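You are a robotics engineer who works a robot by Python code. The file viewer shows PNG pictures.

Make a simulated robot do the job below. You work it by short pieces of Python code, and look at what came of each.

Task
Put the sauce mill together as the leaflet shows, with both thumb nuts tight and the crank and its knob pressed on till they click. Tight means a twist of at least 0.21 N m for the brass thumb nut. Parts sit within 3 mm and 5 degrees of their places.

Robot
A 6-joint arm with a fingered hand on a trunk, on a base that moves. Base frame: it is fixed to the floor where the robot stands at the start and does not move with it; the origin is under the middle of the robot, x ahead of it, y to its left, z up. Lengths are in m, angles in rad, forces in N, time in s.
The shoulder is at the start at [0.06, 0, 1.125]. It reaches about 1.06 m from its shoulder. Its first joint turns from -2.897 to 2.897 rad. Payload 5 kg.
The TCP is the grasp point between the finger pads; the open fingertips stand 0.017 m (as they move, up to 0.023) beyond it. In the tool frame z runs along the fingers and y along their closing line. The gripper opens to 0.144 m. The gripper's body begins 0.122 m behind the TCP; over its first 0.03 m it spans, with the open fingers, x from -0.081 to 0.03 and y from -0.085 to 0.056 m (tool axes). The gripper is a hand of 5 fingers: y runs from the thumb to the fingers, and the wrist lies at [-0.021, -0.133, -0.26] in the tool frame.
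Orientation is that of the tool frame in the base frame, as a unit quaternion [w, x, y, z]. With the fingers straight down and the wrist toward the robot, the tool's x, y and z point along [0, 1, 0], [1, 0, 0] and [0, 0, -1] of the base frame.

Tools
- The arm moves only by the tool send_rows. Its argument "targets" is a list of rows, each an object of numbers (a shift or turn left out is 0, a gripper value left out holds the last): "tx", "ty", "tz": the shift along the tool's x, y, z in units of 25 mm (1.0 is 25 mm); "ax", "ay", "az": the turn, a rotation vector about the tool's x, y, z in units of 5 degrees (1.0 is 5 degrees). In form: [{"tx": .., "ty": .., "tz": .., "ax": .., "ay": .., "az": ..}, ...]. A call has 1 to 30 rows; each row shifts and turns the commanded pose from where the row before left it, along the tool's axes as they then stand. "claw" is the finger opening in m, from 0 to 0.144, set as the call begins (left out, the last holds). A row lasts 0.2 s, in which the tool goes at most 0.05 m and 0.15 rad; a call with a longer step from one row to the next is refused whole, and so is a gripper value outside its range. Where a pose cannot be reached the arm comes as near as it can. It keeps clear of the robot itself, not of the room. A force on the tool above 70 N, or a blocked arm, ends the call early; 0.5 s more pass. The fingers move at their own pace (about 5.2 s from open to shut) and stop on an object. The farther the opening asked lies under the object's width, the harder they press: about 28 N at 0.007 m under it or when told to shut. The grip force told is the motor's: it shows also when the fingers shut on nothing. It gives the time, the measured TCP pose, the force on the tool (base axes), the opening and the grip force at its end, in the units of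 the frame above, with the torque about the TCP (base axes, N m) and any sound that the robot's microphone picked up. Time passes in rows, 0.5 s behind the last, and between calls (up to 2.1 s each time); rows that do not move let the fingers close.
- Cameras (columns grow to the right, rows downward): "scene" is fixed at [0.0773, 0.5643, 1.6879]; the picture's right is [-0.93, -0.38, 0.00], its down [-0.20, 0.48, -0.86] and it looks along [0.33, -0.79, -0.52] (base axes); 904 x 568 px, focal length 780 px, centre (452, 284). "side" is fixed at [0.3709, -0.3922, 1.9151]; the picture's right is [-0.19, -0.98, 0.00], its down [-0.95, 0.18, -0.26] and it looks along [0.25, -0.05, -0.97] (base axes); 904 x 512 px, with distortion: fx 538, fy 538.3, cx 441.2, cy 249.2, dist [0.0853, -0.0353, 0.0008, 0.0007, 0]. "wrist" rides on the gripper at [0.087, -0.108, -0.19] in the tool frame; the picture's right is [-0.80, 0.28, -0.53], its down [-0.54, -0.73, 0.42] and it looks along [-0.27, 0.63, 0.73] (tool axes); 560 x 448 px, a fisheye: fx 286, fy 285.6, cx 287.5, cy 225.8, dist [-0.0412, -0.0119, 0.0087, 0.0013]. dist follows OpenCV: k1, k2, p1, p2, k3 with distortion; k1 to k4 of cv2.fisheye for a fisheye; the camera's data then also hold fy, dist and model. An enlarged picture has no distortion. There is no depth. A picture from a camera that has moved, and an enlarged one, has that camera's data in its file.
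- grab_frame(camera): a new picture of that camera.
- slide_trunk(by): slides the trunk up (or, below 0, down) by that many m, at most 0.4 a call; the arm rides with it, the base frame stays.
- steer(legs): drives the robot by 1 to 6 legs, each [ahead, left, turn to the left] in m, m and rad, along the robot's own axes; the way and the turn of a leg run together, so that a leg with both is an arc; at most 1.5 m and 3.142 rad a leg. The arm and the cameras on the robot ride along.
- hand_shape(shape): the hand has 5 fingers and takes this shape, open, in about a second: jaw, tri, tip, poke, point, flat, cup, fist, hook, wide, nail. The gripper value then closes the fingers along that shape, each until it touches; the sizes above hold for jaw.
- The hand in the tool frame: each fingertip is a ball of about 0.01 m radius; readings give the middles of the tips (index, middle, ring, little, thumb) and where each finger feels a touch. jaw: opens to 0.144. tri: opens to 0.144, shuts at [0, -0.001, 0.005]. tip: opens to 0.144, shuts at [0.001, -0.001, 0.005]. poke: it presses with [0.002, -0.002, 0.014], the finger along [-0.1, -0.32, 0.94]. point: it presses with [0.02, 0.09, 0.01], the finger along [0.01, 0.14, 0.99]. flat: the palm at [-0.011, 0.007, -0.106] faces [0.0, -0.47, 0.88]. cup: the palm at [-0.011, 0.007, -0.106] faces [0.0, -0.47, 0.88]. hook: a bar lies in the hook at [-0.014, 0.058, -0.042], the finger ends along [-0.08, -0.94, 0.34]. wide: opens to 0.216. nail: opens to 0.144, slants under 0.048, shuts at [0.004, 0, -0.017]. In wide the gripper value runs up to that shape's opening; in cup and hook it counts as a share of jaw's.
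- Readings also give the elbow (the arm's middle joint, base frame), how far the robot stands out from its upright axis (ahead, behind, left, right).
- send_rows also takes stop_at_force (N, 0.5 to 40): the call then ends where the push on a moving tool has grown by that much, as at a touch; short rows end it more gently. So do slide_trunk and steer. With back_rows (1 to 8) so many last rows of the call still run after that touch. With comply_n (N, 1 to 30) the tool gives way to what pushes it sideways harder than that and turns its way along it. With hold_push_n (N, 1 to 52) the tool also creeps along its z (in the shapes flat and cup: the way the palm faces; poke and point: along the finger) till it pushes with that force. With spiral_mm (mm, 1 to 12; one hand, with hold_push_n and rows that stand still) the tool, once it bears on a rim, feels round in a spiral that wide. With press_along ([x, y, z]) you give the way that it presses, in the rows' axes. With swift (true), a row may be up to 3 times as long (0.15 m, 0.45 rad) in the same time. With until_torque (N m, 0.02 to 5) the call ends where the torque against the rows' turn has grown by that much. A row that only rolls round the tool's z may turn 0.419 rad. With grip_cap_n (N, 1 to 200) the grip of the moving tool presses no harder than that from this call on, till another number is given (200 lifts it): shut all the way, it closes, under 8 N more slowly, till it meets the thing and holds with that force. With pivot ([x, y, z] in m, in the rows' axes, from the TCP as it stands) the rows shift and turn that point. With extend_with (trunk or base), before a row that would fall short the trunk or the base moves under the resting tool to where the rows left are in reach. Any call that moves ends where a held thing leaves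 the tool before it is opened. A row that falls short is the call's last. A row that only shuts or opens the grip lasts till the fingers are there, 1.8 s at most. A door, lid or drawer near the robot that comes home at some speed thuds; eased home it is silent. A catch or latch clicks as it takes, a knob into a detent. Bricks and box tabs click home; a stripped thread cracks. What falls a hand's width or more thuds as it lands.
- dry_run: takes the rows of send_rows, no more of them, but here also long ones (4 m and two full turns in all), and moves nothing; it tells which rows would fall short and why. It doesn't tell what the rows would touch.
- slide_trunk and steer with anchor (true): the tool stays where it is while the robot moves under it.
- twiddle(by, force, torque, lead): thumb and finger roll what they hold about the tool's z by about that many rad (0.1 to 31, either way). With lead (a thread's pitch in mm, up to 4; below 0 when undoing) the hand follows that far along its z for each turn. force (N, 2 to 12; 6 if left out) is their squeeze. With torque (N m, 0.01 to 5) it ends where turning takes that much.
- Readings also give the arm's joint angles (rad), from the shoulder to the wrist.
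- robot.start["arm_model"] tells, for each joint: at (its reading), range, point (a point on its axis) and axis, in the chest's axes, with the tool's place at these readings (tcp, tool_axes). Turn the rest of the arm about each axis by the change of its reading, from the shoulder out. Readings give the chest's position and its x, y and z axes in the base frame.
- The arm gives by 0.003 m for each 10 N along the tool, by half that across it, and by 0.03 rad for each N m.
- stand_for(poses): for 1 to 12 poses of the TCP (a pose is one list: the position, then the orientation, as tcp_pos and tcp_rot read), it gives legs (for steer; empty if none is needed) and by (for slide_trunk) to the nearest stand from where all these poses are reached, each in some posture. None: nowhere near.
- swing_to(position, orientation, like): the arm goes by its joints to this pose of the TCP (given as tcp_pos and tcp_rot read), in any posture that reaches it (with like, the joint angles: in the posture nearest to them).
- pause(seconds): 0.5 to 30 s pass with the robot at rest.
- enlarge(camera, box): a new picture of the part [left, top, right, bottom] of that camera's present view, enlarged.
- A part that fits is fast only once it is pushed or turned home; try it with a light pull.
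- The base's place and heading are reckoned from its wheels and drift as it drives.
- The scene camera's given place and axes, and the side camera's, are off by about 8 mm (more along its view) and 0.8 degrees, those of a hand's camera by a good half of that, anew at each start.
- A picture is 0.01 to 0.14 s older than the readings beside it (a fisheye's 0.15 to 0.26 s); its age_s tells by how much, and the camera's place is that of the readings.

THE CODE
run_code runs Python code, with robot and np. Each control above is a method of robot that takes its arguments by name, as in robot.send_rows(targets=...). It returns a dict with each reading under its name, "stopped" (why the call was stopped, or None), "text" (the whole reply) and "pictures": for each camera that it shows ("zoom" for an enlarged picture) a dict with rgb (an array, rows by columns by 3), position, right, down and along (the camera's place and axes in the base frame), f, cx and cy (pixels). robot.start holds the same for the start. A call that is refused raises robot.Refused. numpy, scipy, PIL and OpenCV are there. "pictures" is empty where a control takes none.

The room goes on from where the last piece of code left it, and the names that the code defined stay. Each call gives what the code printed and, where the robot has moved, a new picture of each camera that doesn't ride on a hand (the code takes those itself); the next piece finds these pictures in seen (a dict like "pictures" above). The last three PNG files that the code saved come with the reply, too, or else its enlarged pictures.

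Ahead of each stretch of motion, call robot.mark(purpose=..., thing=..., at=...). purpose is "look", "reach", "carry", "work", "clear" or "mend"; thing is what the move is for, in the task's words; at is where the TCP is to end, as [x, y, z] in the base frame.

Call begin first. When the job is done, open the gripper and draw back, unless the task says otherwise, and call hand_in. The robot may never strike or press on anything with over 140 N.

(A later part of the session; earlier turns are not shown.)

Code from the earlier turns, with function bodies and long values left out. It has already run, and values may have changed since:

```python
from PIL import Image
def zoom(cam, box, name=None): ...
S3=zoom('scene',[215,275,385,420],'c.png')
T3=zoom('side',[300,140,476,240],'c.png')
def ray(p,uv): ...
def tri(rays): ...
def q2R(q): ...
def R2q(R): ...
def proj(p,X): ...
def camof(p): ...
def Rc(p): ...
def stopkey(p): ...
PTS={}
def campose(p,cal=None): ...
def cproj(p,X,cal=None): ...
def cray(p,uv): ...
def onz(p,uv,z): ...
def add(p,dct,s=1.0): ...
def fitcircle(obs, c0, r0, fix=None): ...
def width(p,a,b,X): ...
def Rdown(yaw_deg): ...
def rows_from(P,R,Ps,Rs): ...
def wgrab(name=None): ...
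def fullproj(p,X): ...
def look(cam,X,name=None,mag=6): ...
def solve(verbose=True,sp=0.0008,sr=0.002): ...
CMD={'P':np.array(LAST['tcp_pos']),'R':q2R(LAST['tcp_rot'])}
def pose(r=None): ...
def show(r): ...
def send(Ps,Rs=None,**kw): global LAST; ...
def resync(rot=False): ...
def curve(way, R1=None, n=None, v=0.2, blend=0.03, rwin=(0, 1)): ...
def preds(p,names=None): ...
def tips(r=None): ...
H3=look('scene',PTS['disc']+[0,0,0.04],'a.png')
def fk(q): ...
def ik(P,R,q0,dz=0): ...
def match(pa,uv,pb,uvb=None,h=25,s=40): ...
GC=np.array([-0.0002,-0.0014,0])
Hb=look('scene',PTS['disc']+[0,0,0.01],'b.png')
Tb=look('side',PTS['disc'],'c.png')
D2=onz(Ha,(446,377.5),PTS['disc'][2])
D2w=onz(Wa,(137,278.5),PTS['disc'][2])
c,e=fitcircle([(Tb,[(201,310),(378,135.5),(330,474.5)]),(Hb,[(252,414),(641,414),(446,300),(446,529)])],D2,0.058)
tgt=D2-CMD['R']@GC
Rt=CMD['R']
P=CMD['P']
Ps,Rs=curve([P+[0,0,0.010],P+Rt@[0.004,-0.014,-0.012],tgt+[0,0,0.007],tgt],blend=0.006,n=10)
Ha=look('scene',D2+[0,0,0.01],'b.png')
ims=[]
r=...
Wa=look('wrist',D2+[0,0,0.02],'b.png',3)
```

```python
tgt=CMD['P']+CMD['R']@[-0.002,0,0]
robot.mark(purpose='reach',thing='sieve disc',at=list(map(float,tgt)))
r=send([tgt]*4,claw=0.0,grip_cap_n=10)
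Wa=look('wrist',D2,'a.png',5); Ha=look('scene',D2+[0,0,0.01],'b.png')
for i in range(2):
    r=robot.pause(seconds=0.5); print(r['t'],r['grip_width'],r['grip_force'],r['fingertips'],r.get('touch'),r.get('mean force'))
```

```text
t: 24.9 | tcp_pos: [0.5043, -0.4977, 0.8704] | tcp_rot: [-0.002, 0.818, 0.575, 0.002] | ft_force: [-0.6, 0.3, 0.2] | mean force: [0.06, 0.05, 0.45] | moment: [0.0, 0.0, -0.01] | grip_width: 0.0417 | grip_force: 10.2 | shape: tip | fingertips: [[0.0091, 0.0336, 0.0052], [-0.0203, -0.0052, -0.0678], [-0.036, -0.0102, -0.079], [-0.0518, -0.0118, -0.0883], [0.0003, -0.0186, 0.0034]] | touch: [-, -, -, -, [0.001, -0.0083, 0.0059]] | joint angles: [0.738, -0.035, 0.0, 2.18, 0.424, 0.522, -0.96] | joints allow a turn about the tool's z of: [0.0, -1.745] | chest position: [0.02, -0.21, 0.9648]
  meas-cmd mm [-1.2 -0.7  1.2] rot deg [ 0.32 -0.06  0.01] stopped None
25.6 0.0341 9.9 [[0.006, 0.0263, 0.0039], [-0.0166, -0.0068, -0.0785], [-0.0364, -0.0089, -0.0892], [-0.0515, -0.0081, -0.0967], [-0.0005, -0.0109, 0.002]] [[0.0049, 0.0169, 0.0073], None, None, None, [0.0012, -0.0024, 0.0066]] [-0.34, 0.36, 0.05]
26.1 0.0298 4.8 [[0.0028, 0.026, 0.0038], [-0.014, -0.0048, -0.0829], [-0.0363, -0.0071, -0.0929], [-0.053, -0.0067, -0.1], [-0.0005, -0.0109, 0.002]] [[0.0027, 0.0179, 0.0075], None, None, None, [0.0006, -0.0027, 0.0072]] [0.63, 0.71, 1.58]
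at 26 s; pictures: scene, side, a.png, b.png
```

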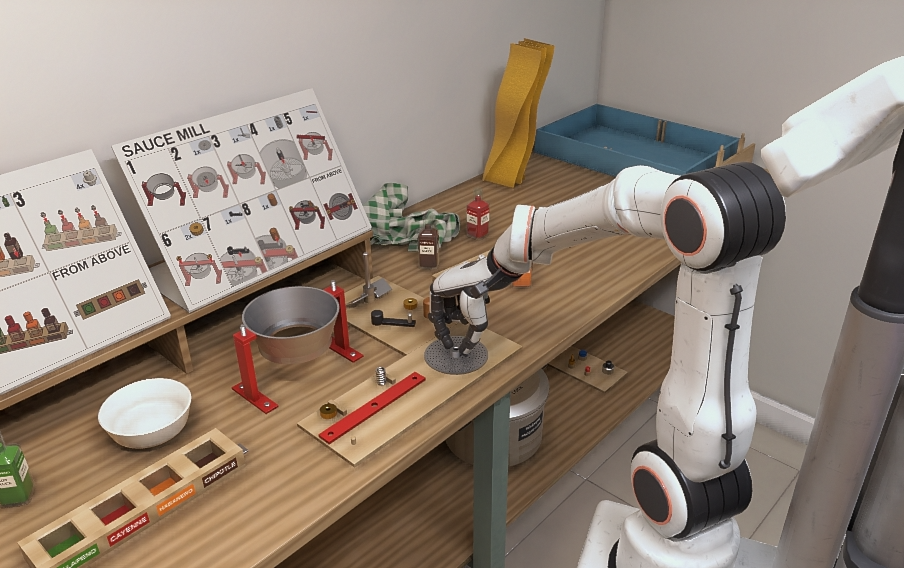

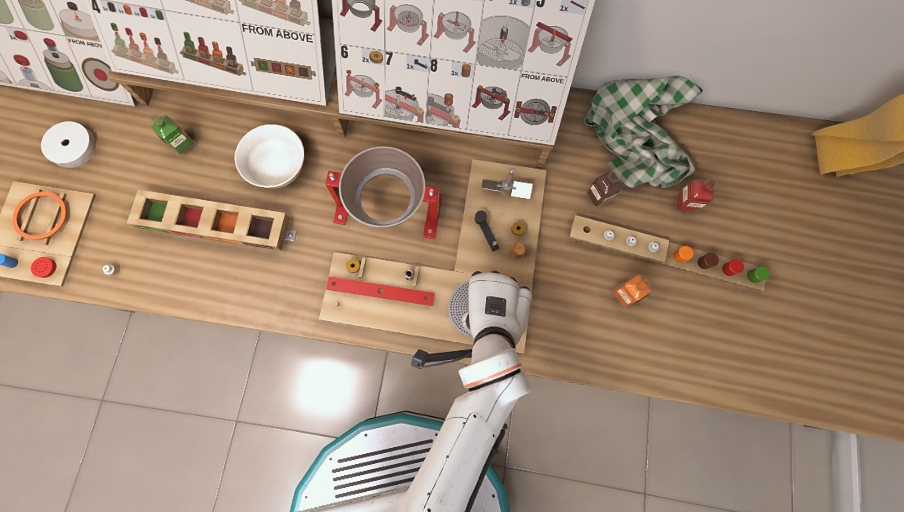

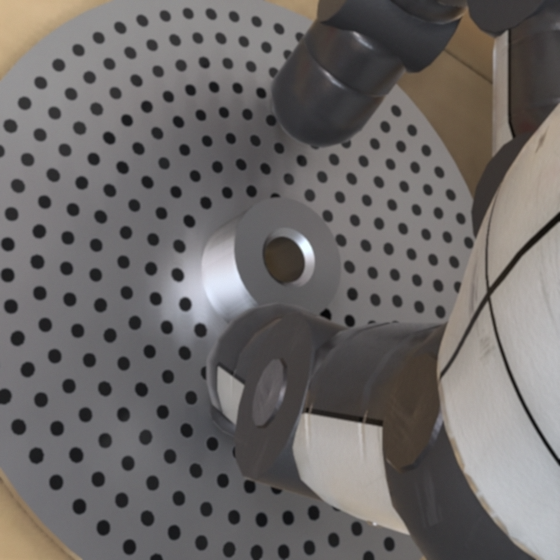

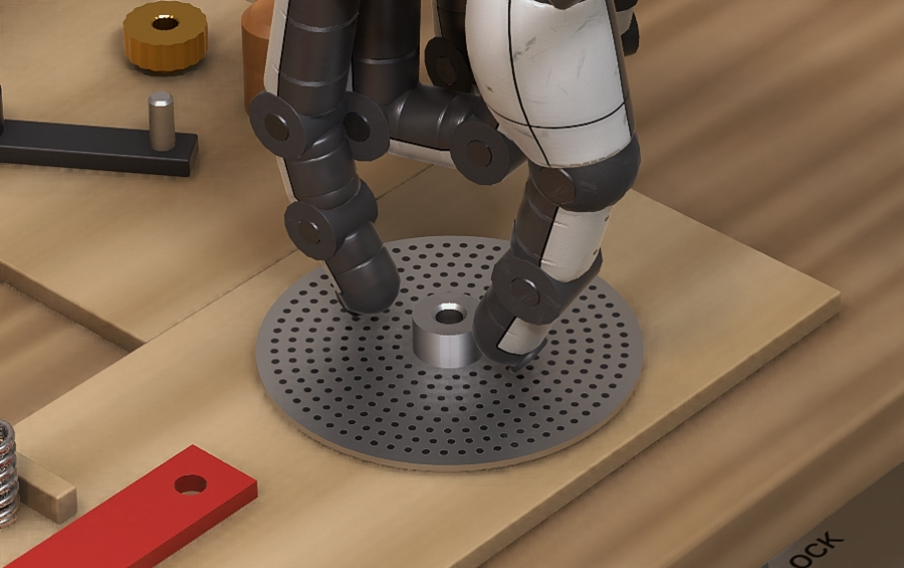

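```python
r=robot.pause(seconds=0.5); LAST=r; show(r)
Wa=look('wrist',D2,'a.png',4); Ha=look('scene',D2+[0,0,0.04],'b.png')
```

```text
t: 26.6 | tcp_pos: [0.5044, -0.4969, 0.8696] | tcp_rot: [-0.002, 0.818, 0.575, 0.001] | ft_force: [0.7, 0.1, 1.3] | mean force: [0.51, 0.76, 2.06] | moment: [0.0, -0.03, 0.01] | grip_width: 0.0269 | grip_force: 6.5 | shape: tip | fingertips: [[0.0011, 0.0272, 0.0049], [-0.0123, -0.0044, -0.078], [-0.0362, -0.008, -0.088], [-0.0527, -0.0098, -0.0961], [-0.0023, -0.0123, 0.0028]] | touch: [[0.0014, 0.0181, 0.0063], -, -, -, [-0.0008, -0.0031, 0.0066]] | joint angles: [0.738, -0.037, 0.0, 2.18, 0.424, 0.524, -0.96] | chest position: [0.0199, -0.21, 0.9648]
  meas-cmd mm [-1.1  0.1  0.4] rot deg [0.25 0.04 0.01] stopped None
at 27 s; pictures: scene, side, a.png, b.png
```

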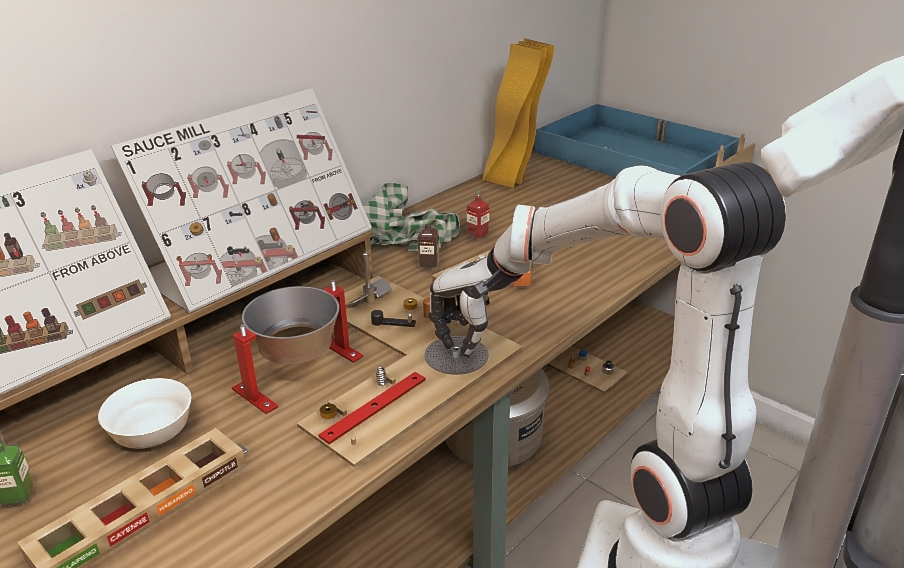

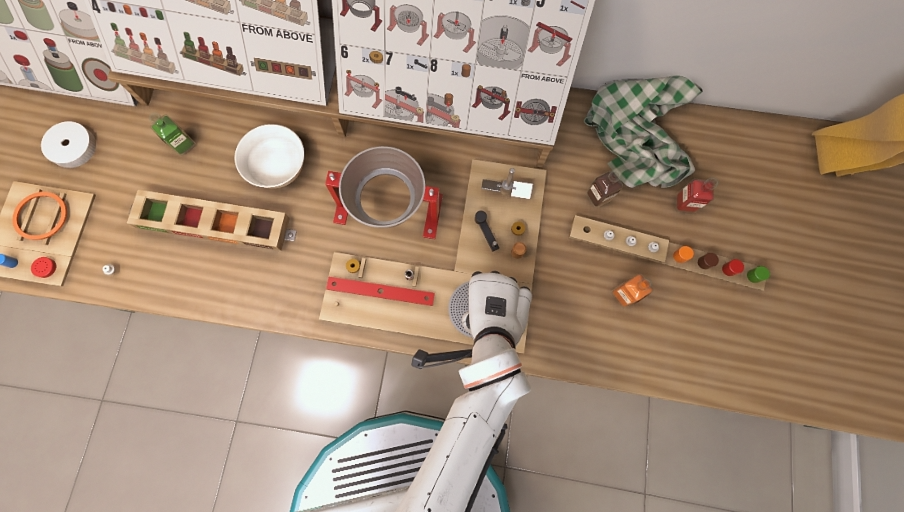

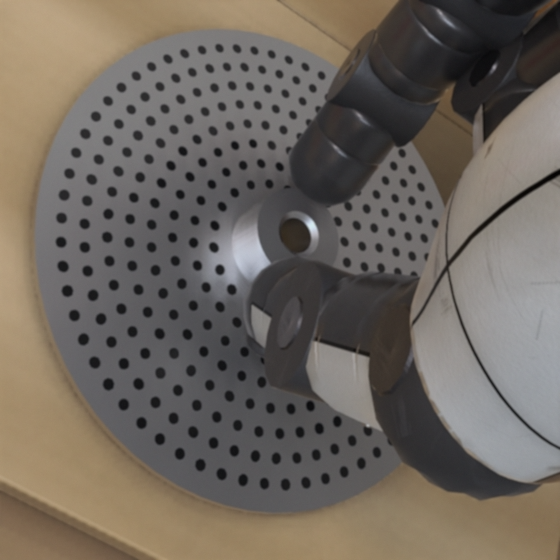

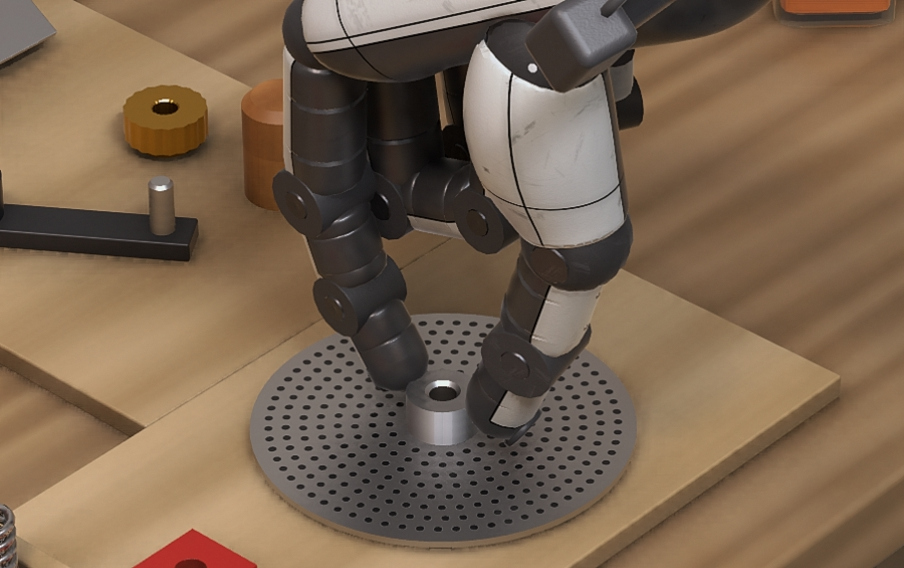

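```python
def watch(n=2,s=0.5):
    global LAST
    for i in range(n):
        r=robot.pause(seconds=s); LAST=r
        print(r['t'],r['tcp_pos'],'w',r['grip_width'],'gf',r['grip_force'],r['fingertips'][0],r['fingertips'][4],'mid',r['fingertips'][1],'touch',r.get('touch'),'F',r.get('mean force'),r.get('moment'),r.get('sound',''))
watch(2)
robot.mark(purpose='carry',thing='sieve disc',at=[0.750,-0.356,0.933])
P=CMD['P']
r=send([P+[0,0,z] for z in (0.001,0.003,0.006,0.009)])
watch(3)
Ha=look('scene',D2+[0,0,0.04],'b.png')
```

```text
27.1 [0.5044, -0.4969, 0.8697] w 0.0259 gf 4.5 [0.0011, 0.0272, 0.0049] [-0.0023, -0.0123, 0.0028] mid [-0.0118, -0.0041, -0.0793] touch [[0.0008, 0.0181, 0.0069], None, None, None, [-0.0003, -0.0033, 0.0068]] F [0.09, 0.45, 1.26] [0.02, -0.01, 0.01] 
27.6 [0.5044, -0.4969, 0.8699] w 0.0238 gf 4.5 [0.0011, 0.0268, 0.0053] [-0.0023, -0.0123, 0.0028] mid [-0.0116, -0.0037, -0.0803] touch [[0.0014, 0.0183, 0.0066], None, None, None, [-0.0009, -0.0028, 0.007]] F [0.12, 0.64, 2.17] [-0.04, -0.01, -0.01] 
t: 28.9 | tcp_pos: [0.5051, -0.4984, 0.8774] | tcp_rot: [-0.002, 0.818, 0.575, 0.001] | ft_force: [-0.1, 1.2, 0.7] | moment: [0.05, 0.02, -0.05] | grip_width: 0.0187 | grip_force: 0.0 | shape: tip | fingertips: [[0.0015, 0.025, 0.0045], [-0.0117, -0.0067, -0.0753], [-0.0354, -0.0091, -0.0857], [-0.0522, -0.0108, -0.0935], [0.0004, -0.0104, 0.0035]] | joint angles: [0.737, -0.044, 0.0, 2.166, 0.394, 0.545, -0.935] | joints allow a turn about the tool's z of: [0.0, -1.745] | chest position: [0.0199, -0.21, 0.9648] | stopped in row 4: the held thing left the tool; the commanded pose is now the measured one
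  meas-cmd mm [-0.4 -1.4 -0.8] rot deg [0.25 0.04 0.01] stopped stopped in row 4: the held thing left the tool; the commanded pose is now the measured one
29.5 [0.5053, -0.4987, 0.8777] w 0.0035 gf 0.0 [0.001, 0.0176, 0.0046] [0.001, -0.0076, 0.0032] mid [-0.0128, -0.0048, -0.0661] touch [[0.0013, 0.0167, 0.0155], None, None, None, None] F [0.17, 0.02, 0.47] [-0.01, -0.03, 0.01] 
30.0 [0.5054, -0.4987, 0.8779] w 0.0 gf 9.7 [0.0021, 0.0114, 0.0059] [0.001, -0.0076, 0.0032] mid [-0.0131, -0.0054, -0.0676] touch None F [0.77, -0.52, 2.32] [-0.01, -0.06, 0.02] 
30.6 [0.5051, -0.4987, 0.8776] w 0.0 gf 10.3 [0.0026, 0.01, 0.0045] [-0.0003, -0.0056, 0.0042] mid [-0.0139, -0.0049, -0.0746] touch None F [0.17, -0.58, 1.3] [-0.04, -0.01, -0.01]
at 31 s; pictures: scene, side, b.png
```

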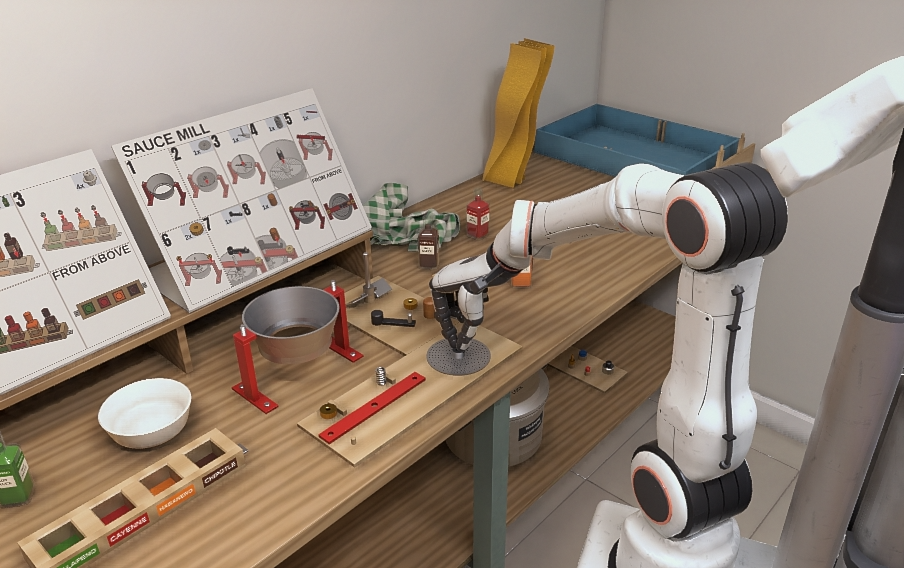

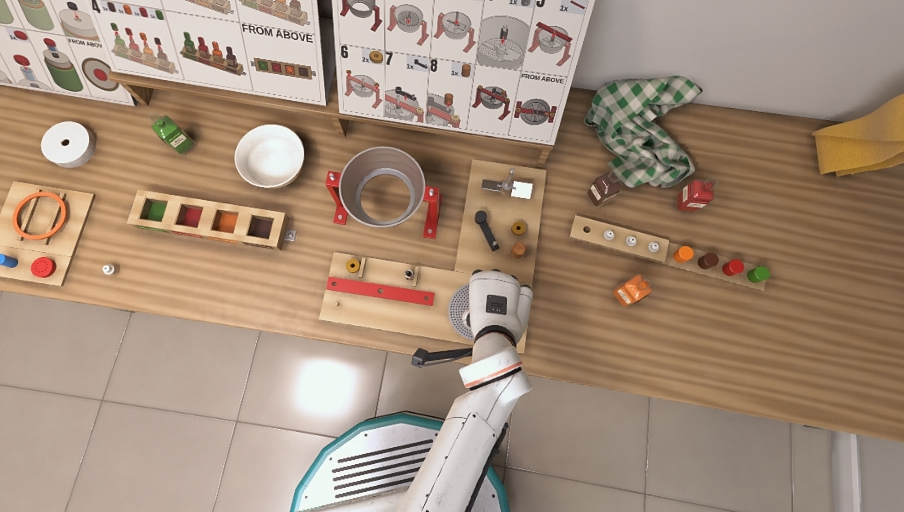

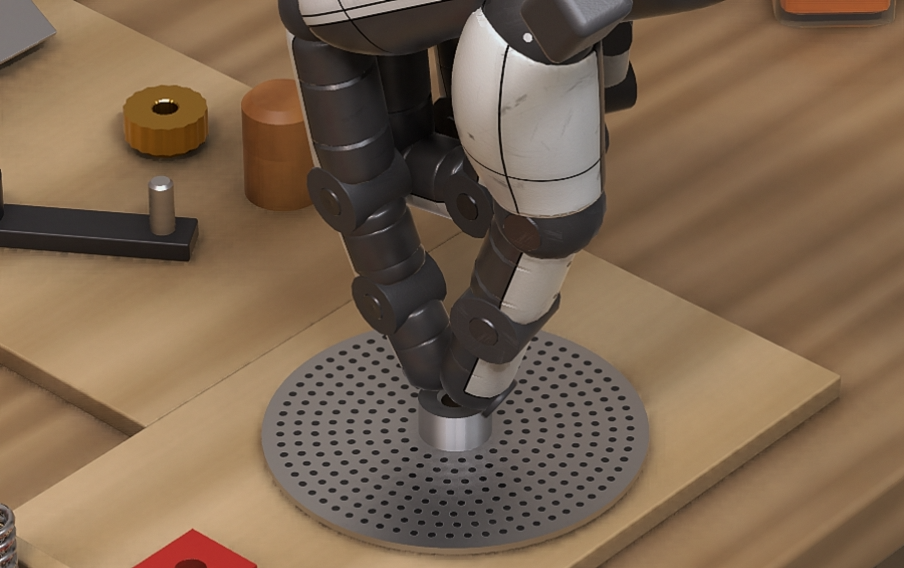

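```python
resync(); CMD['P']=np.array([0.5053,-0.498,0.8778])
robot.mark(purpose='mend',thing='sieve disc',at=[0.505,-0.498,0.895])
P=CMD['P']
r=send([P+[0,0,z] for z in (0.004,0.012,0.017)],claw=0.03)
r=robot.hand_shape(shape='nail'); LAST=r; show(r)
```

```text
t: 31.6 | tcp_pos: [0.5049, -0.5002, 0.8957] | tcp_rot: [-0.001, 0.818, 0.575, 0.001] | ft_force: [0.0, -0.3, -0.7] | moment: [-0.01, 0.0, 0.02] | grip_width: 0.0303 | grip_force: 0.0 | shape: tip | fingertips: [[-0.0006, 0.0247, 0.006], [-0.0121, -0.0056, -0.0678], [-0.035, -0.0102, -0.0783], [-0.0519, -0.0108, -0.0905], [-0.0004, -0.027, 0.0046]] | joint angles: [0.737, -0.063, 0.0, 2.138, 0.339, 0.59, -0.899] | joints allow a turn about the tool's z of: [0.0, -1.745] | chest position: [0.02, -0.21, 0.9648]
  meas-cmd mm [-0.4 -2.2  0.9] rot deg [ 0.16 -0.03  0.01] stopped None
t: 32.5 | tcp_pos: [0.5049, -0.5001, 0.8955] | tcp_rot: [-0.002, 0.818, 0.575, 0.001] | ft_force: [0.2, 0.4, -0.9] | moment: [0.04, 0.01, 0.01] | grip_width: 0.1316 | grip_force: 0.0 | shape: nail | fingertips: [[-0.0007, 0.0811, 0.003], [-0.0126, -0.0053, -0.0662], [-0.0349, -0.0109, -0.0788], [-0.0503, -0.012, -0.0884], [-0.0005, -0.081, 0.0028]] | joint angles: [0.737, -0.063, 0.0, 2.138, 0.339, 0.592, -0.901] | chest position: [0.02, -0.21, 0.9648]
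  meas-cmd mm [-0.4 -2.1  0.7] rot deg [0.25 0.04 0.01] stopped None
at 33 s; pictures: scene, side
```

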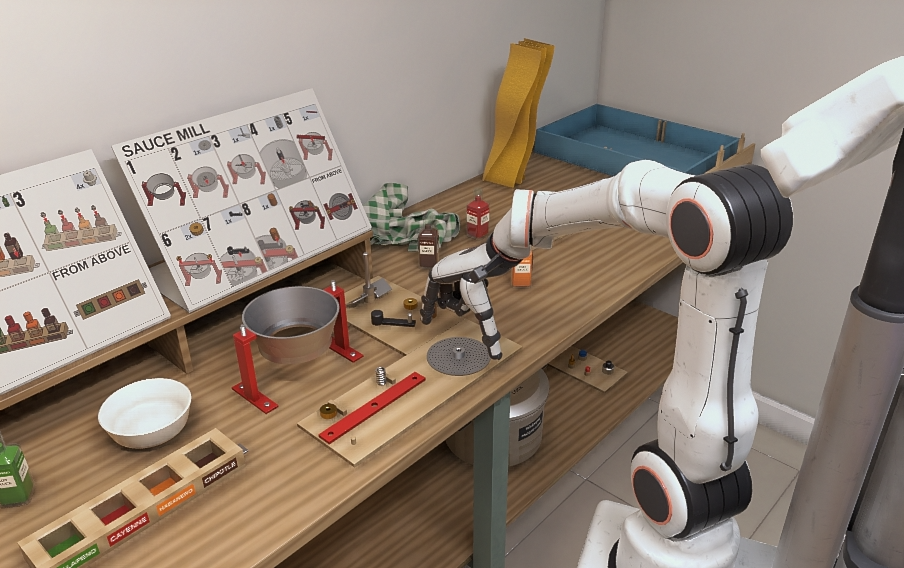

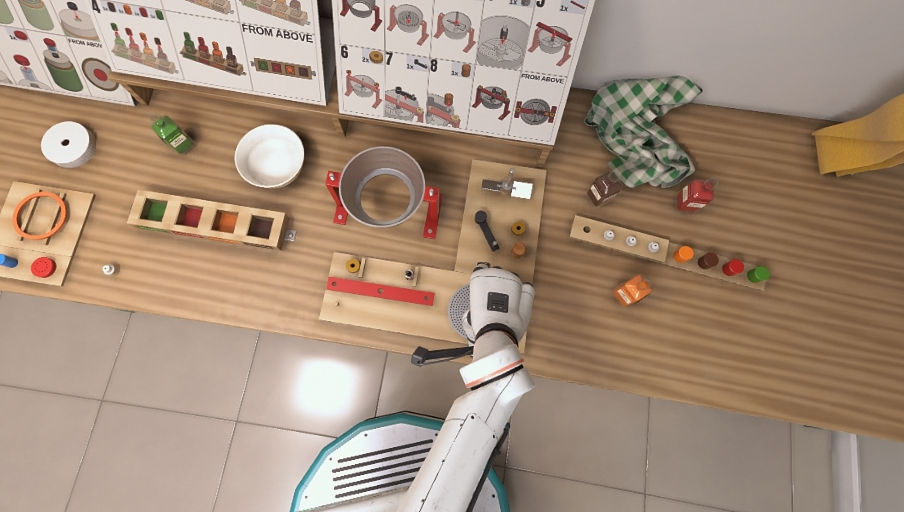

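```python
Hb=look('scene',D2+[0,0,0.04])
m,sc=match(H3,(455,397),Hb,uvb=(455,399),h=15); D3=onz(Hb,m,PTS['disc'][2]); print(m,sc,D3)
CMD['P']=np.array([0.505,-0.4995,0.8953])
tgt=D3-CMD['R']@[0.003,0,0]; tgt[2]=0.885
Ps,Rs=curve([tgt],n=17)
r=send(Ps,Rs,claw=0.032)
watch(2)
Wa=look('wrist',D3+[0,0,0.015],'a.png',3.5); Ha=look('scene',D3+[0,0,0.05],'b.png'); Ta=look('side',D3+[0,0,0.05],'c.png')
print(cproj(Wa,D3),cproj(Ha,D3),[cproj(Wa,t) for t in tips()],[cproj(Ha,t) for t in tips()])
```

```text
[455.7318 397.1607] 0.97668153 [ 0.5058 -0.496   0.8638]
t: 40.5 | tcp_pos: [0.5075, -0.4981, 0.8841] | tcp_rot: [-0.002, 0.818, 0.575, 0.001] | ft_force: [0.2, 0.1, 0.6] | moment: [0.01, -0.02, -0.01] | grip_width: 0.0319 | grip_force: 0.0 | shape: nail | fingertips: [[0.0032, 0.0256, -0.0164], [-0.0118, -0.0047, -0.0662], [-0.0366, -0.0096, -0.0786], [-0.0503, -0.012, -0.0884], [0.0026, -0.0276, -0.0165]] | joint angles: [0.735, -0.049, 0.0, 2.154, 0.37, 0.56, -0.92] | joints allow a turn about the tool's z of: [0.0, -1.745] | chest position: [0.02, -0.21, 0.9648]
  meas-cmd mm [ 2.7  0.8 -0.9] rot deg [0.25 0.04 0.01] stopped None
41.0 [0.5075, -0.4981, 0.8842] w 0.0319 gf 0.0 [0.0032, 0.0256, -0.0164] [0.0026, -0.0276, -0.0165] mid [-0.0118, -0.0047, -0.0662] touch None F [-0.03, -0.04, 0.1] [-0.03, 0.0, 0.0] 
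41.5 [0.5075, -0.4981, 0.8842] w 0.0319 gf 0.1 [0.0032, 0.0256, -0.0164] [0.0026, -0.0276, -0.0165] mid [-0.0118, -0.0047, -0.0662] touch None F [-0.23, 0.34, 0.15] [0.03, 0.0, 0.0] 
[256.8206 269.8701] [455.7318 427.3607] [array([353.2776, 140.5034]), array([297.5187, 322.9659])] [array([380.7948, 292.8265]), array([517.4108, 358.8828])]
at 42 s; pictures: scene, side, a.png, b.png, c.png
```

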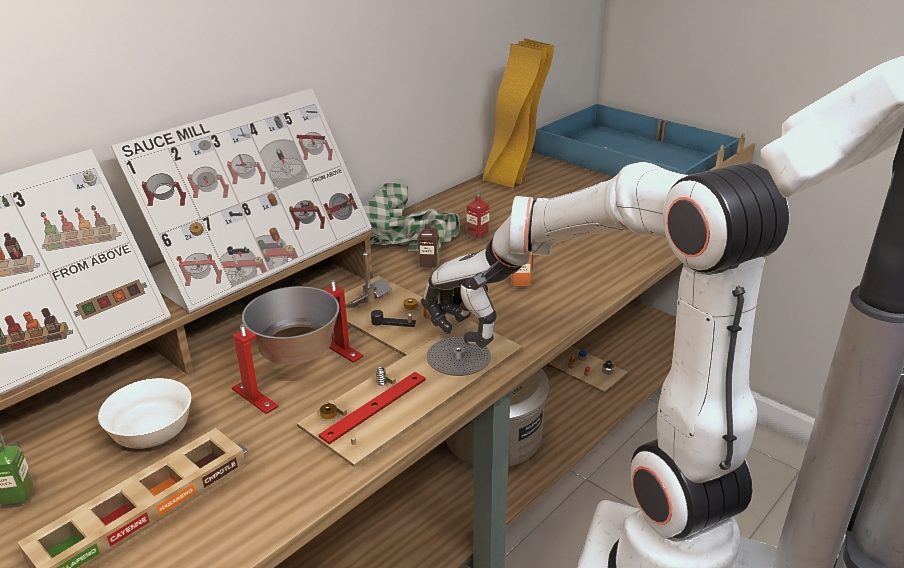

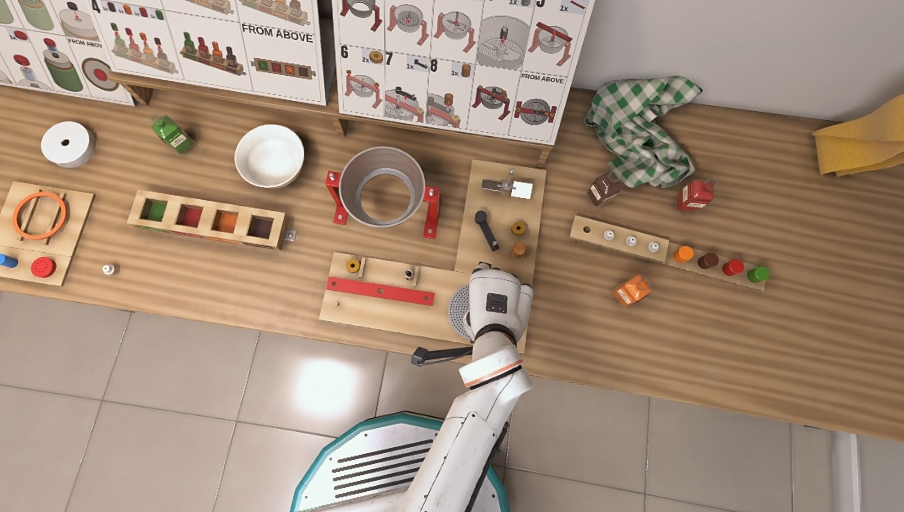

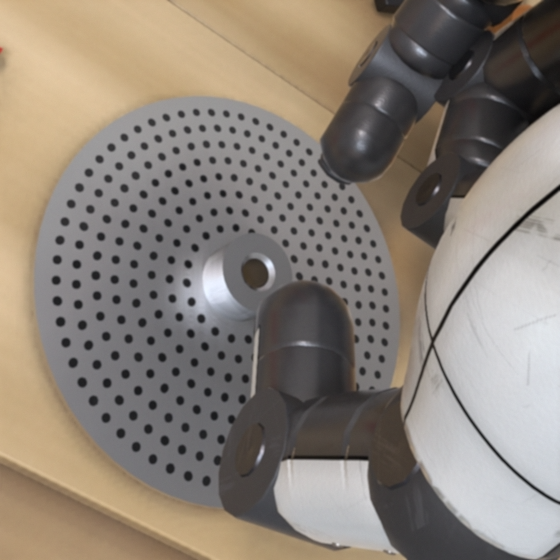

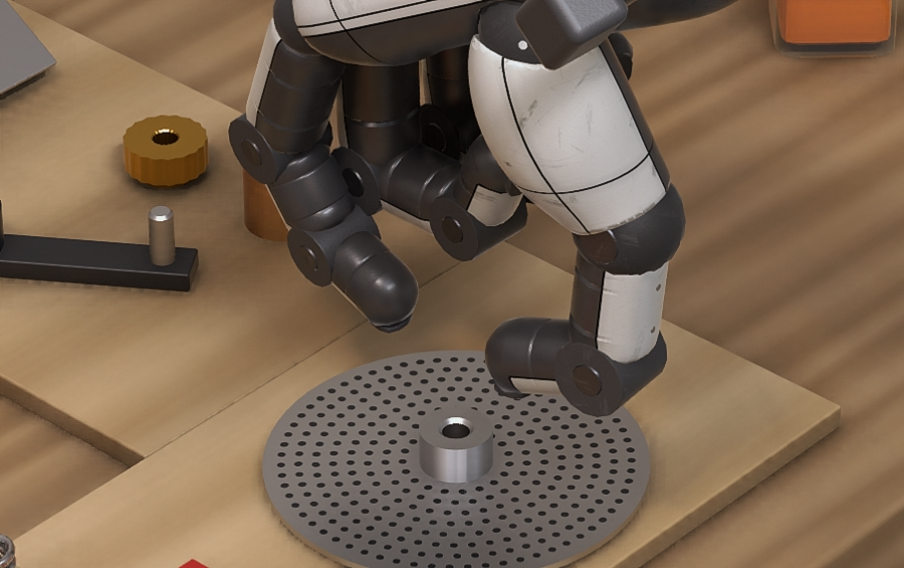

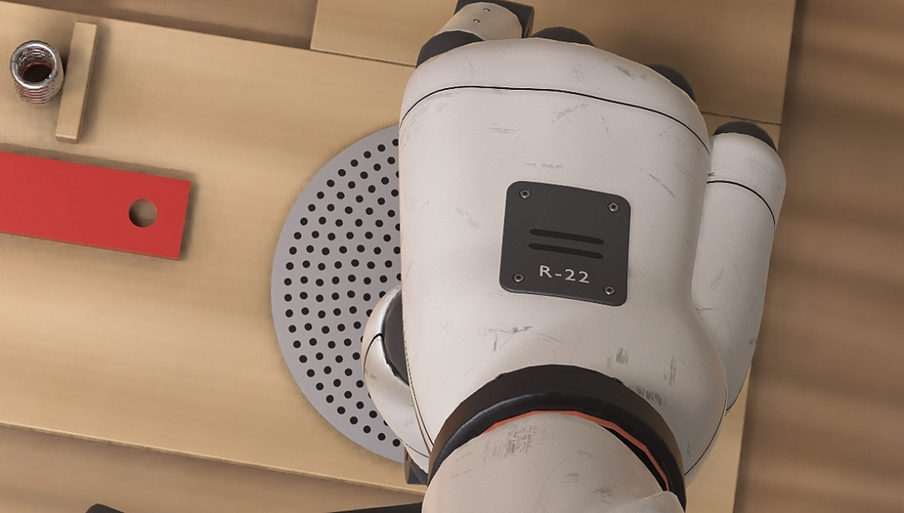

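```python
P,R=pose()
for nm,a,b in [('idx tip',(386,291),(355,148)),('thb tip',(521,354),(303,327)),('idxDIP',(309,257),(368,57)),('thbIP',(586,378),(250,448)),('midDIP',(453,230),(428,188)),('midPIP',(352,183),(463,62)),('thbMCP',(600,248),(392,440)),('hub',(456,427),(258.5,270))]:
    X,e=tri([cray(Ha,a),cray(Wa,b)]); print(nm,R.T@(X-P),np.round(e,4))
def onplane(p,uv,x):
    o,d=cray(p,uv); o=R.T@(o-P); d=R.T@d; return o+d*(x-o[0])/d[0]
print('idxPIP',onplane(Ha,(251,152),0.019),'litPIP',onplane(Ha,(437,133),-0.052),'idxMCP',onplane(Ha,(305,25),0.011))
print('knuckle r', 42/4702*1.42, 36/4702*1.42)
C=(PTS['studL']+PTS['studR'])/2
print('rim inner',fitcircle([(T3,[(208,245),(632.5,237),(425,42),(420,437)]),(S3,[(234,163),(597,125),(455,50),(385,243)])],C,0.075))
print('ledge inner top',fitcircle([(T3,[(307,297),(566,290),(440,173),(432,416)]),(S3,[(450,193)])],C-[0,0,0.07],0.045,C))
print('cyl top',fitcircle([(T3,[(281,290),(591,284),(440,143)]),(S3,[(450,167)])],C-[0,0,0.07],0.055,C))
Image.fromarray(T3['rgb'][120:460,260:620]).resize((1080,1020),Image.BICUBIC).save('a.png')
```

```text
idx tip [ 0.0025  0.0236 -0.0173] [0.0004 0.0004]
thb tip [ 0.0019 -0.0285 -0.0183] [0.0001 0.0001]
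idxDIP [ 0.0094  0.0487 -0.022 ] [0.0002 0.0002]
thbIP [ 0.0107 -0.0608 -0.0293] [0.0003 0.0003]
midDIP [-0.0056  0.0047 -0.0434] [0.0002 0.0002]
midPIP [-0.0079  0.0474 -0.0413] [0.0007 0.0007]
thbMCP [ 0.01   -0.0643 -0.0745] [0. 0.]
hub [ 0.0006 -0.0018  0.0209] [0. 0.]
idxPIP [ 0.019   0.0623 -0.0581] litPIP [-0.052   0.0523 -0.0355] idxMCP [ 0.011   0.0466 -0.1041]
knuckle r 0.012683964270523183 0.010871969374734156
rim inner (array([ 0.7555, -0.3587,  0.9704,  0.0771]), np.float64(0.0005))
ledge inner top (array([ 0.7555, -0.3585,  0.9103,  0.05  ]), np.float64(0.0004))
cyl top (array([ 0.7555, -0.3586,  0.9182,  0.0594]), np.float64(0.0008))
at 42 s; pictures: a.png
```

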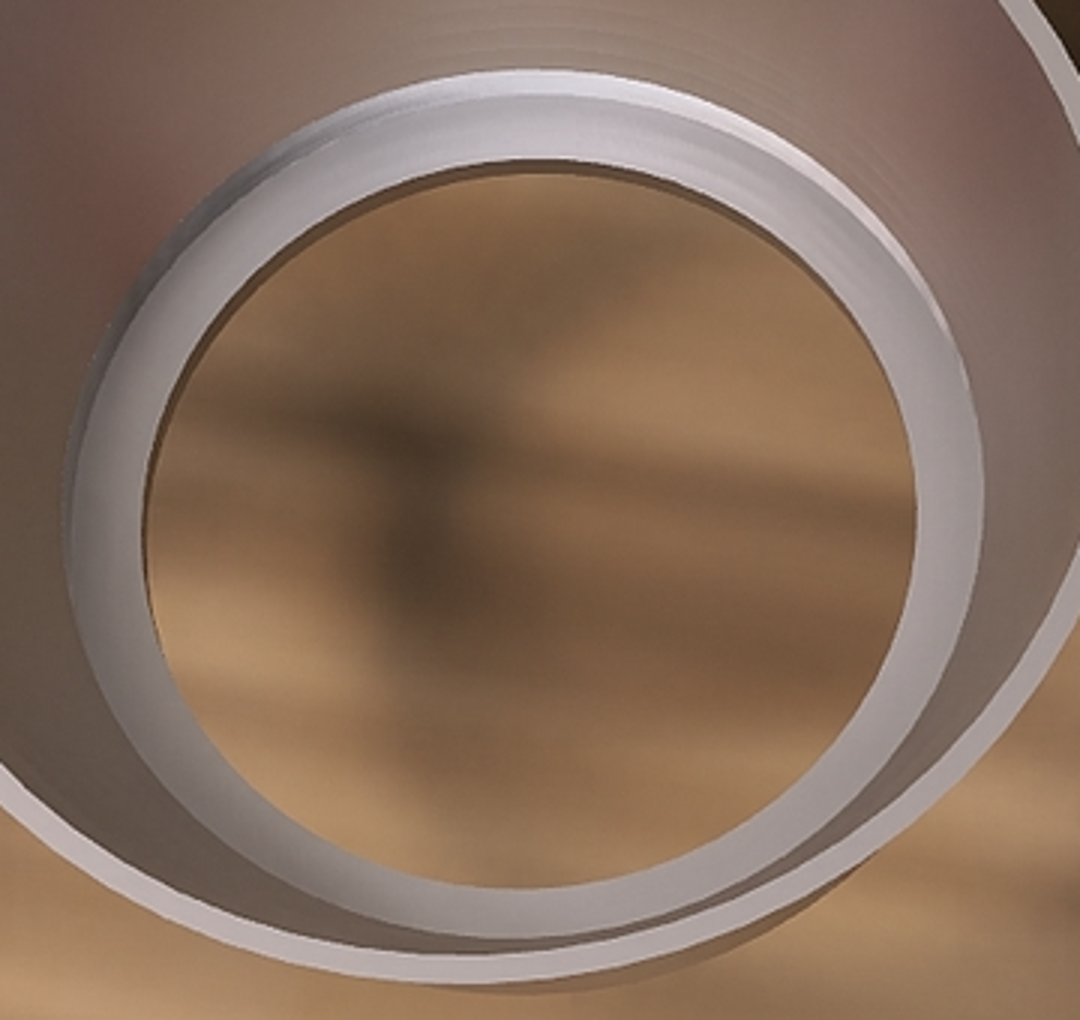

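```python
CMD['P']=P+R@np.array([-0.0007,-0.0015,-0.0013]); print(CMD['P'])
tgt=CMD['P']+CMD['R']@[-0.0016,0,0.0365]
robot.mark(purpose='reach',thing='sieve disc',at=list(map(float,tgt)))
Ps,Rs=curve([tgt+[0,0,0.018],tgt],blend=0.01,n=6)
r=send(Ps,Rs)
r=send([tgt]*4,hold_push_n=3)
Wa=look('wrist',D3,'a.png',5); Ha=look('scene',D3+[0,0,0.02],'b.png')
```

```text
[ 0.5059 -0.4983  0.8855]
t: 43.0 | tcp_pos: [0.5062, -0.4983, 0.8476] | tcp_rot: [-0.002, 0.818, 0.575, 0.001] | ft_force: [-0.4, -0.2, -0.2] | moment: [0.0, 0.02, 0.01] | grip_width: 0.0319 | grip_force: 0.1 | shape: nail | fingertips: [[0.0032, 0.0256, -0.0164], [-0.0118, -0.0047, -0.0662], [-0.0366, -0.0096, -0.0786], [-0.0503, -0.012, -0.0884], [0.0026, -0.0276, -0.0165]] | joint angles: [0.737, 0.003, 0.0, 2.199, 0.508, 0.466, -1.019] | joints allow a turn about the tool's z of: [0.0, -1.745] | chest position: [0.02, -0.21, 0.9648]
  meas-cmd mm [ 0.9  1.5 -1.4] rot deg [0.25 0.04 0.01] stopped None
t: 44.2 | tcp_pos: [0.5069, -0.4978, 0.8452] | tcp_rot: [-0.001, 0.818, 0.575, 0.002] | ft_force: [-0.3, -0.4, 3.3] | mean force: [-0.17, -0.16, 1.24] | moment: [0.0, -0.04, -0.04] | grip_width: 0.0322 | grip_force: 0.1 | shape: nail | fingertips: [[0.0034, 0.0261, -0.0176], [-0.0118, -0.0047, -0.0662], [-0.0366, -0.0096, -0.0786], [-0.0503, -0.012, -0.0884], [0.0027, -0.0263, -0.0187]] | touch: [[0.0077, 0.0197, -0.0056], -, -, -, [-0.0014, -0.0213, -0.0057]] | joint angles: [0.737, 0.007, 0.0, 2.203, 0.525, 0.457, -1.033] | joints allow a turn about the tool's z of: [0.0, -1.745] | chest position: [0.0199, -0.21, 0.9649]
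  meas-cmd mm [ 1.6  2.  -3.8] rot deg [ 0.23 -0.12  0.01] stopped None
at 44 s; pictures: scene, side, a.png, b.png
```

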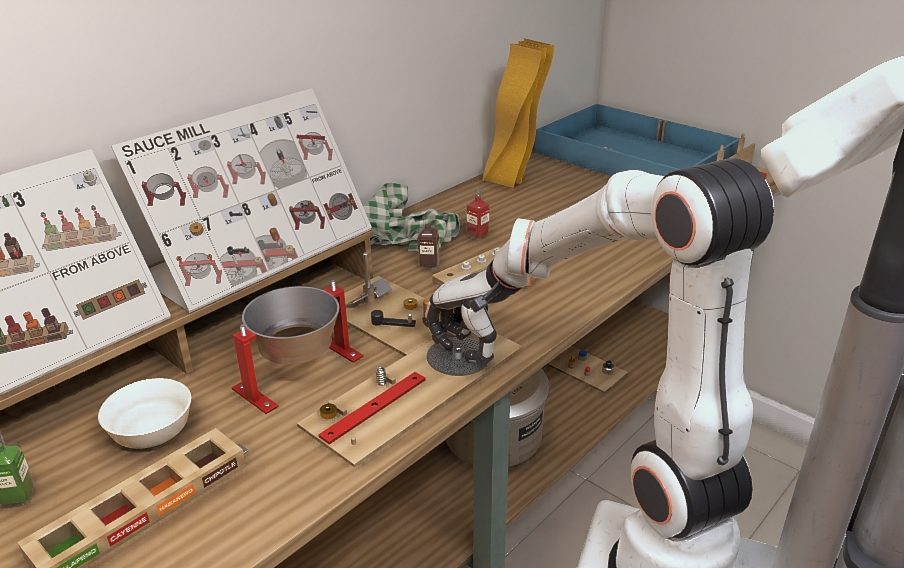

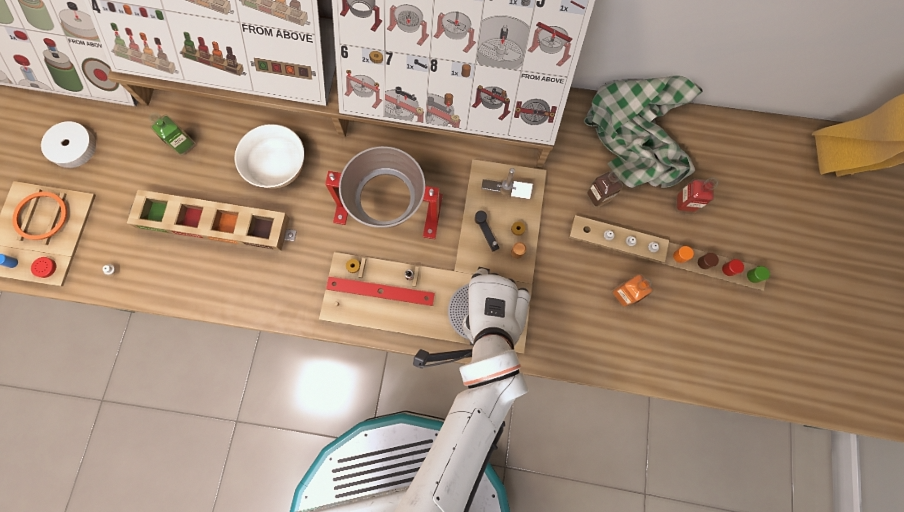

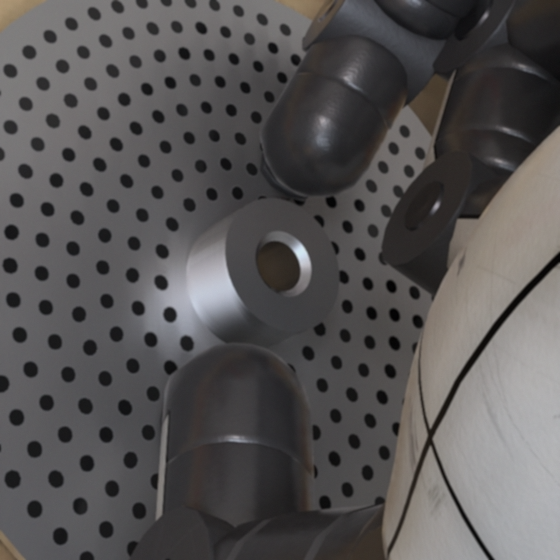

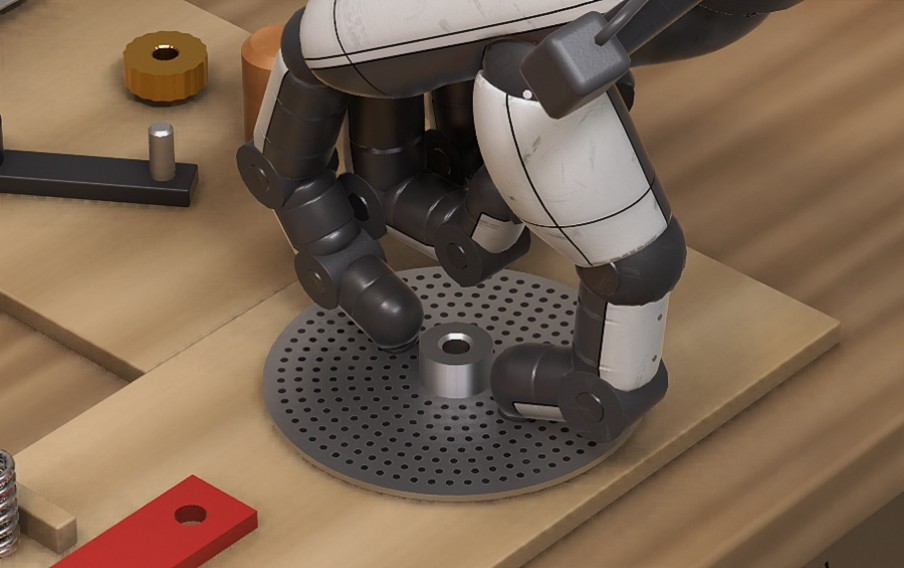

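```python
CMD['P'][2]=0.8452
r=send([CMD['P']]*5,claw=0.0,grip_cap_n=6,hold_push_n=3)
watch(2)
```

```text
t: 46.5 | tcp_pos: [0.5064, -0.498, 0.844] | tcp_rot: [-0.001, 0.817, 0.576, 0.002] | ft_force: [0.1, 0.9, 3.9] | mean force: [-0.74, -0.68, 2.19] | moment: [0.0, -0.1, 0.01] | grip_width: 0.0179 | grip_force: 6.1 | shape: nail | fingertips: [[0.0047, 0.0167, -0.0172], [-0.0114, -0.0041, -0.0822], [-0.0363, -0.0063, -0.0924], [-0.0533, -0.0079, -0.1], [0.0027, -0.0216, -0.018]] | touch: [[0.0067, 0.0107, -0.0125], -, -, -, [0.0041, -0.0116, -0.0186]] | joint angles: [0.738, 0.009, 0.0, 2.203, 0.531, 0.457, -1.04] | joints allow a turn about the tool's z of: [0.0, -1.745] | chest position: [0.0198, -0.2099, 0.9649]
  meas-cmd mm [ 1.1  1.8 -1.2] rot deg [ 0.23 -0.12  0.17] stopped None
47.0 [0.5066, -0.4979, 0.8443] w 0.0177 gf 5.7 [0.0047, 0.0167, -0.0172] [0.0027, -0.0216, -0.018] mid [-0.0121, -0.003, -0.0835] touch [[0.007, 0.0095, -0.0122], None, None, None, [0.004, -0.0115, -0.0181]] F [-0.44, 0.03, 3.9] [-0.01, -0.07, 0.01] 
47.5 [0.5066, -0.4979, 0.8443] w 0.0177 gf 6.2 [0.0047, 0.0167, -0.0172] [0.0027, -0.0216, -0.018] mid [-0.0121, -0.003, -0.0835] touch [[0.0063, 0.0099, -0.0122], None, None, None, [0.0041, -0.0121, -0.0186]] F [-0.44, 0.68, 3.81] [0.04, -0.1, -0.01]
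at 48 s; pictures: scene, side
```

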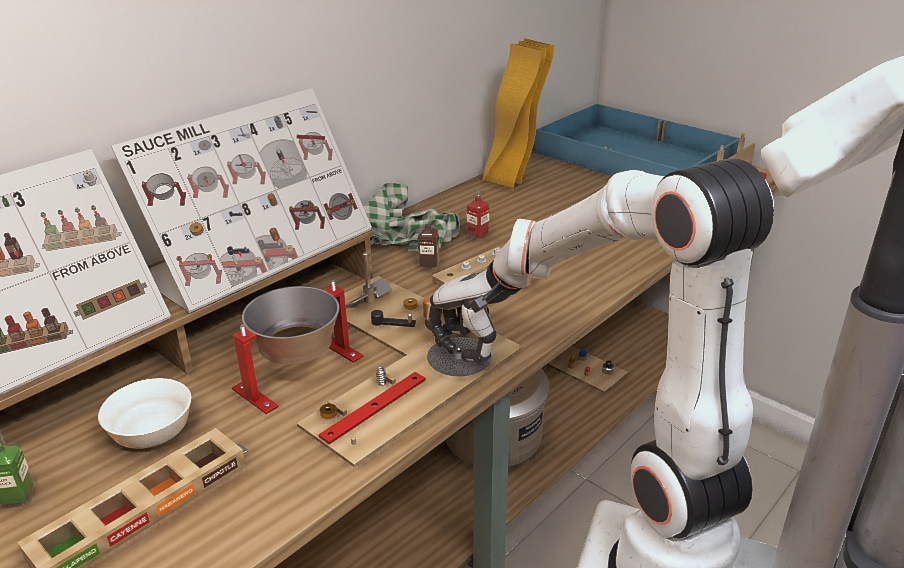

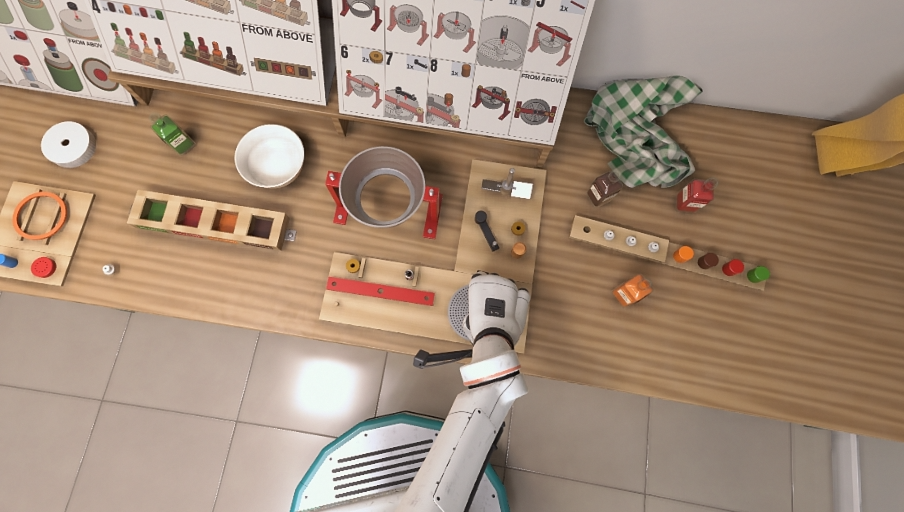

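```python
CMD['P'][2]=0.8442
robot.mark(purpose='carry',thing='sieve disc',at=[0.755,-0.362,0.91])
P=CMD['P']
r=send([P+[0,0,z] for z in (0.002,0.005,0.009,0.014)])
watch(2)
Wa=look('wrist',D3+[0,0,0.01],'a.png',3); Ha=look('scene',D3+[0,0,0.02],'b.png')
```

```text
t: 48.8 | tcp_pos: [0.5051, -0.4976, 0.8565] | tcp_rot: [-0.001, 0.818, 0.575, 0.0] | ft_force: [1.0, -0.5, -2.4] | moment: [0.0, -0.03, -0.06] | grip_width: 0.016 | grip_force: 6.1 | shape: nail | fingertips: [[0.005, 0.0171, -0.0155], [-0.0121, -0.003, -0.0835], [-0.0364, -0.0063, -0.0932], [-0.0532, -0.0074, -0.1], [0.004, -0.0208, -0.0181]] | touch: [[0.0053, 0.0103, -0.0162], -, -, -, [0.0037, -0.0117, -0.0185]] | joint angles: [0.737, -0.012, 0.0, 2.189, 0.468, 0.49, -0.99] | joints allow a turn about the tool's z of: [0.0, -1.745] | chest position: [0.02, -0.21, 0.9648]
  meas-cmd mm [-0.2  2.2 -1.7] rot deg [0.09 0.07 0.01] stopped None
49.3 [0.5053, -0.4977, 0.8567] w 0.016 gf 5.7 [0.005, 0.0171, -0.0155] [0.004, -0.0208, -0.0181] mid [-0.0121, -0.003, -0.0835] touch [[0.0049, 0.0101, -0.0159], None, None, None, [0.0037, -0.0109, -0.0176]] F [-0.09, -0.07, -1.26] [-0.01, -0.01, 0.01] 
49.8 [0.5053, -0.4977, 0.8566] w 0.016 gf 5.4 [0.005, 0.0171, -0.0155] [0.004, -0.0208, -0.0181] mid [-0.0121, -0.003, -0.0835] touch [[0.0057, 0.01, -0.0161], None, None, None, [0.0044, -0.0108, -0.0185]] F [0.29, -0.14, -1.0] [-0.02, 0.03, -0.02]
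at 50 s; pictures: scene, side, a.png, b.png
```

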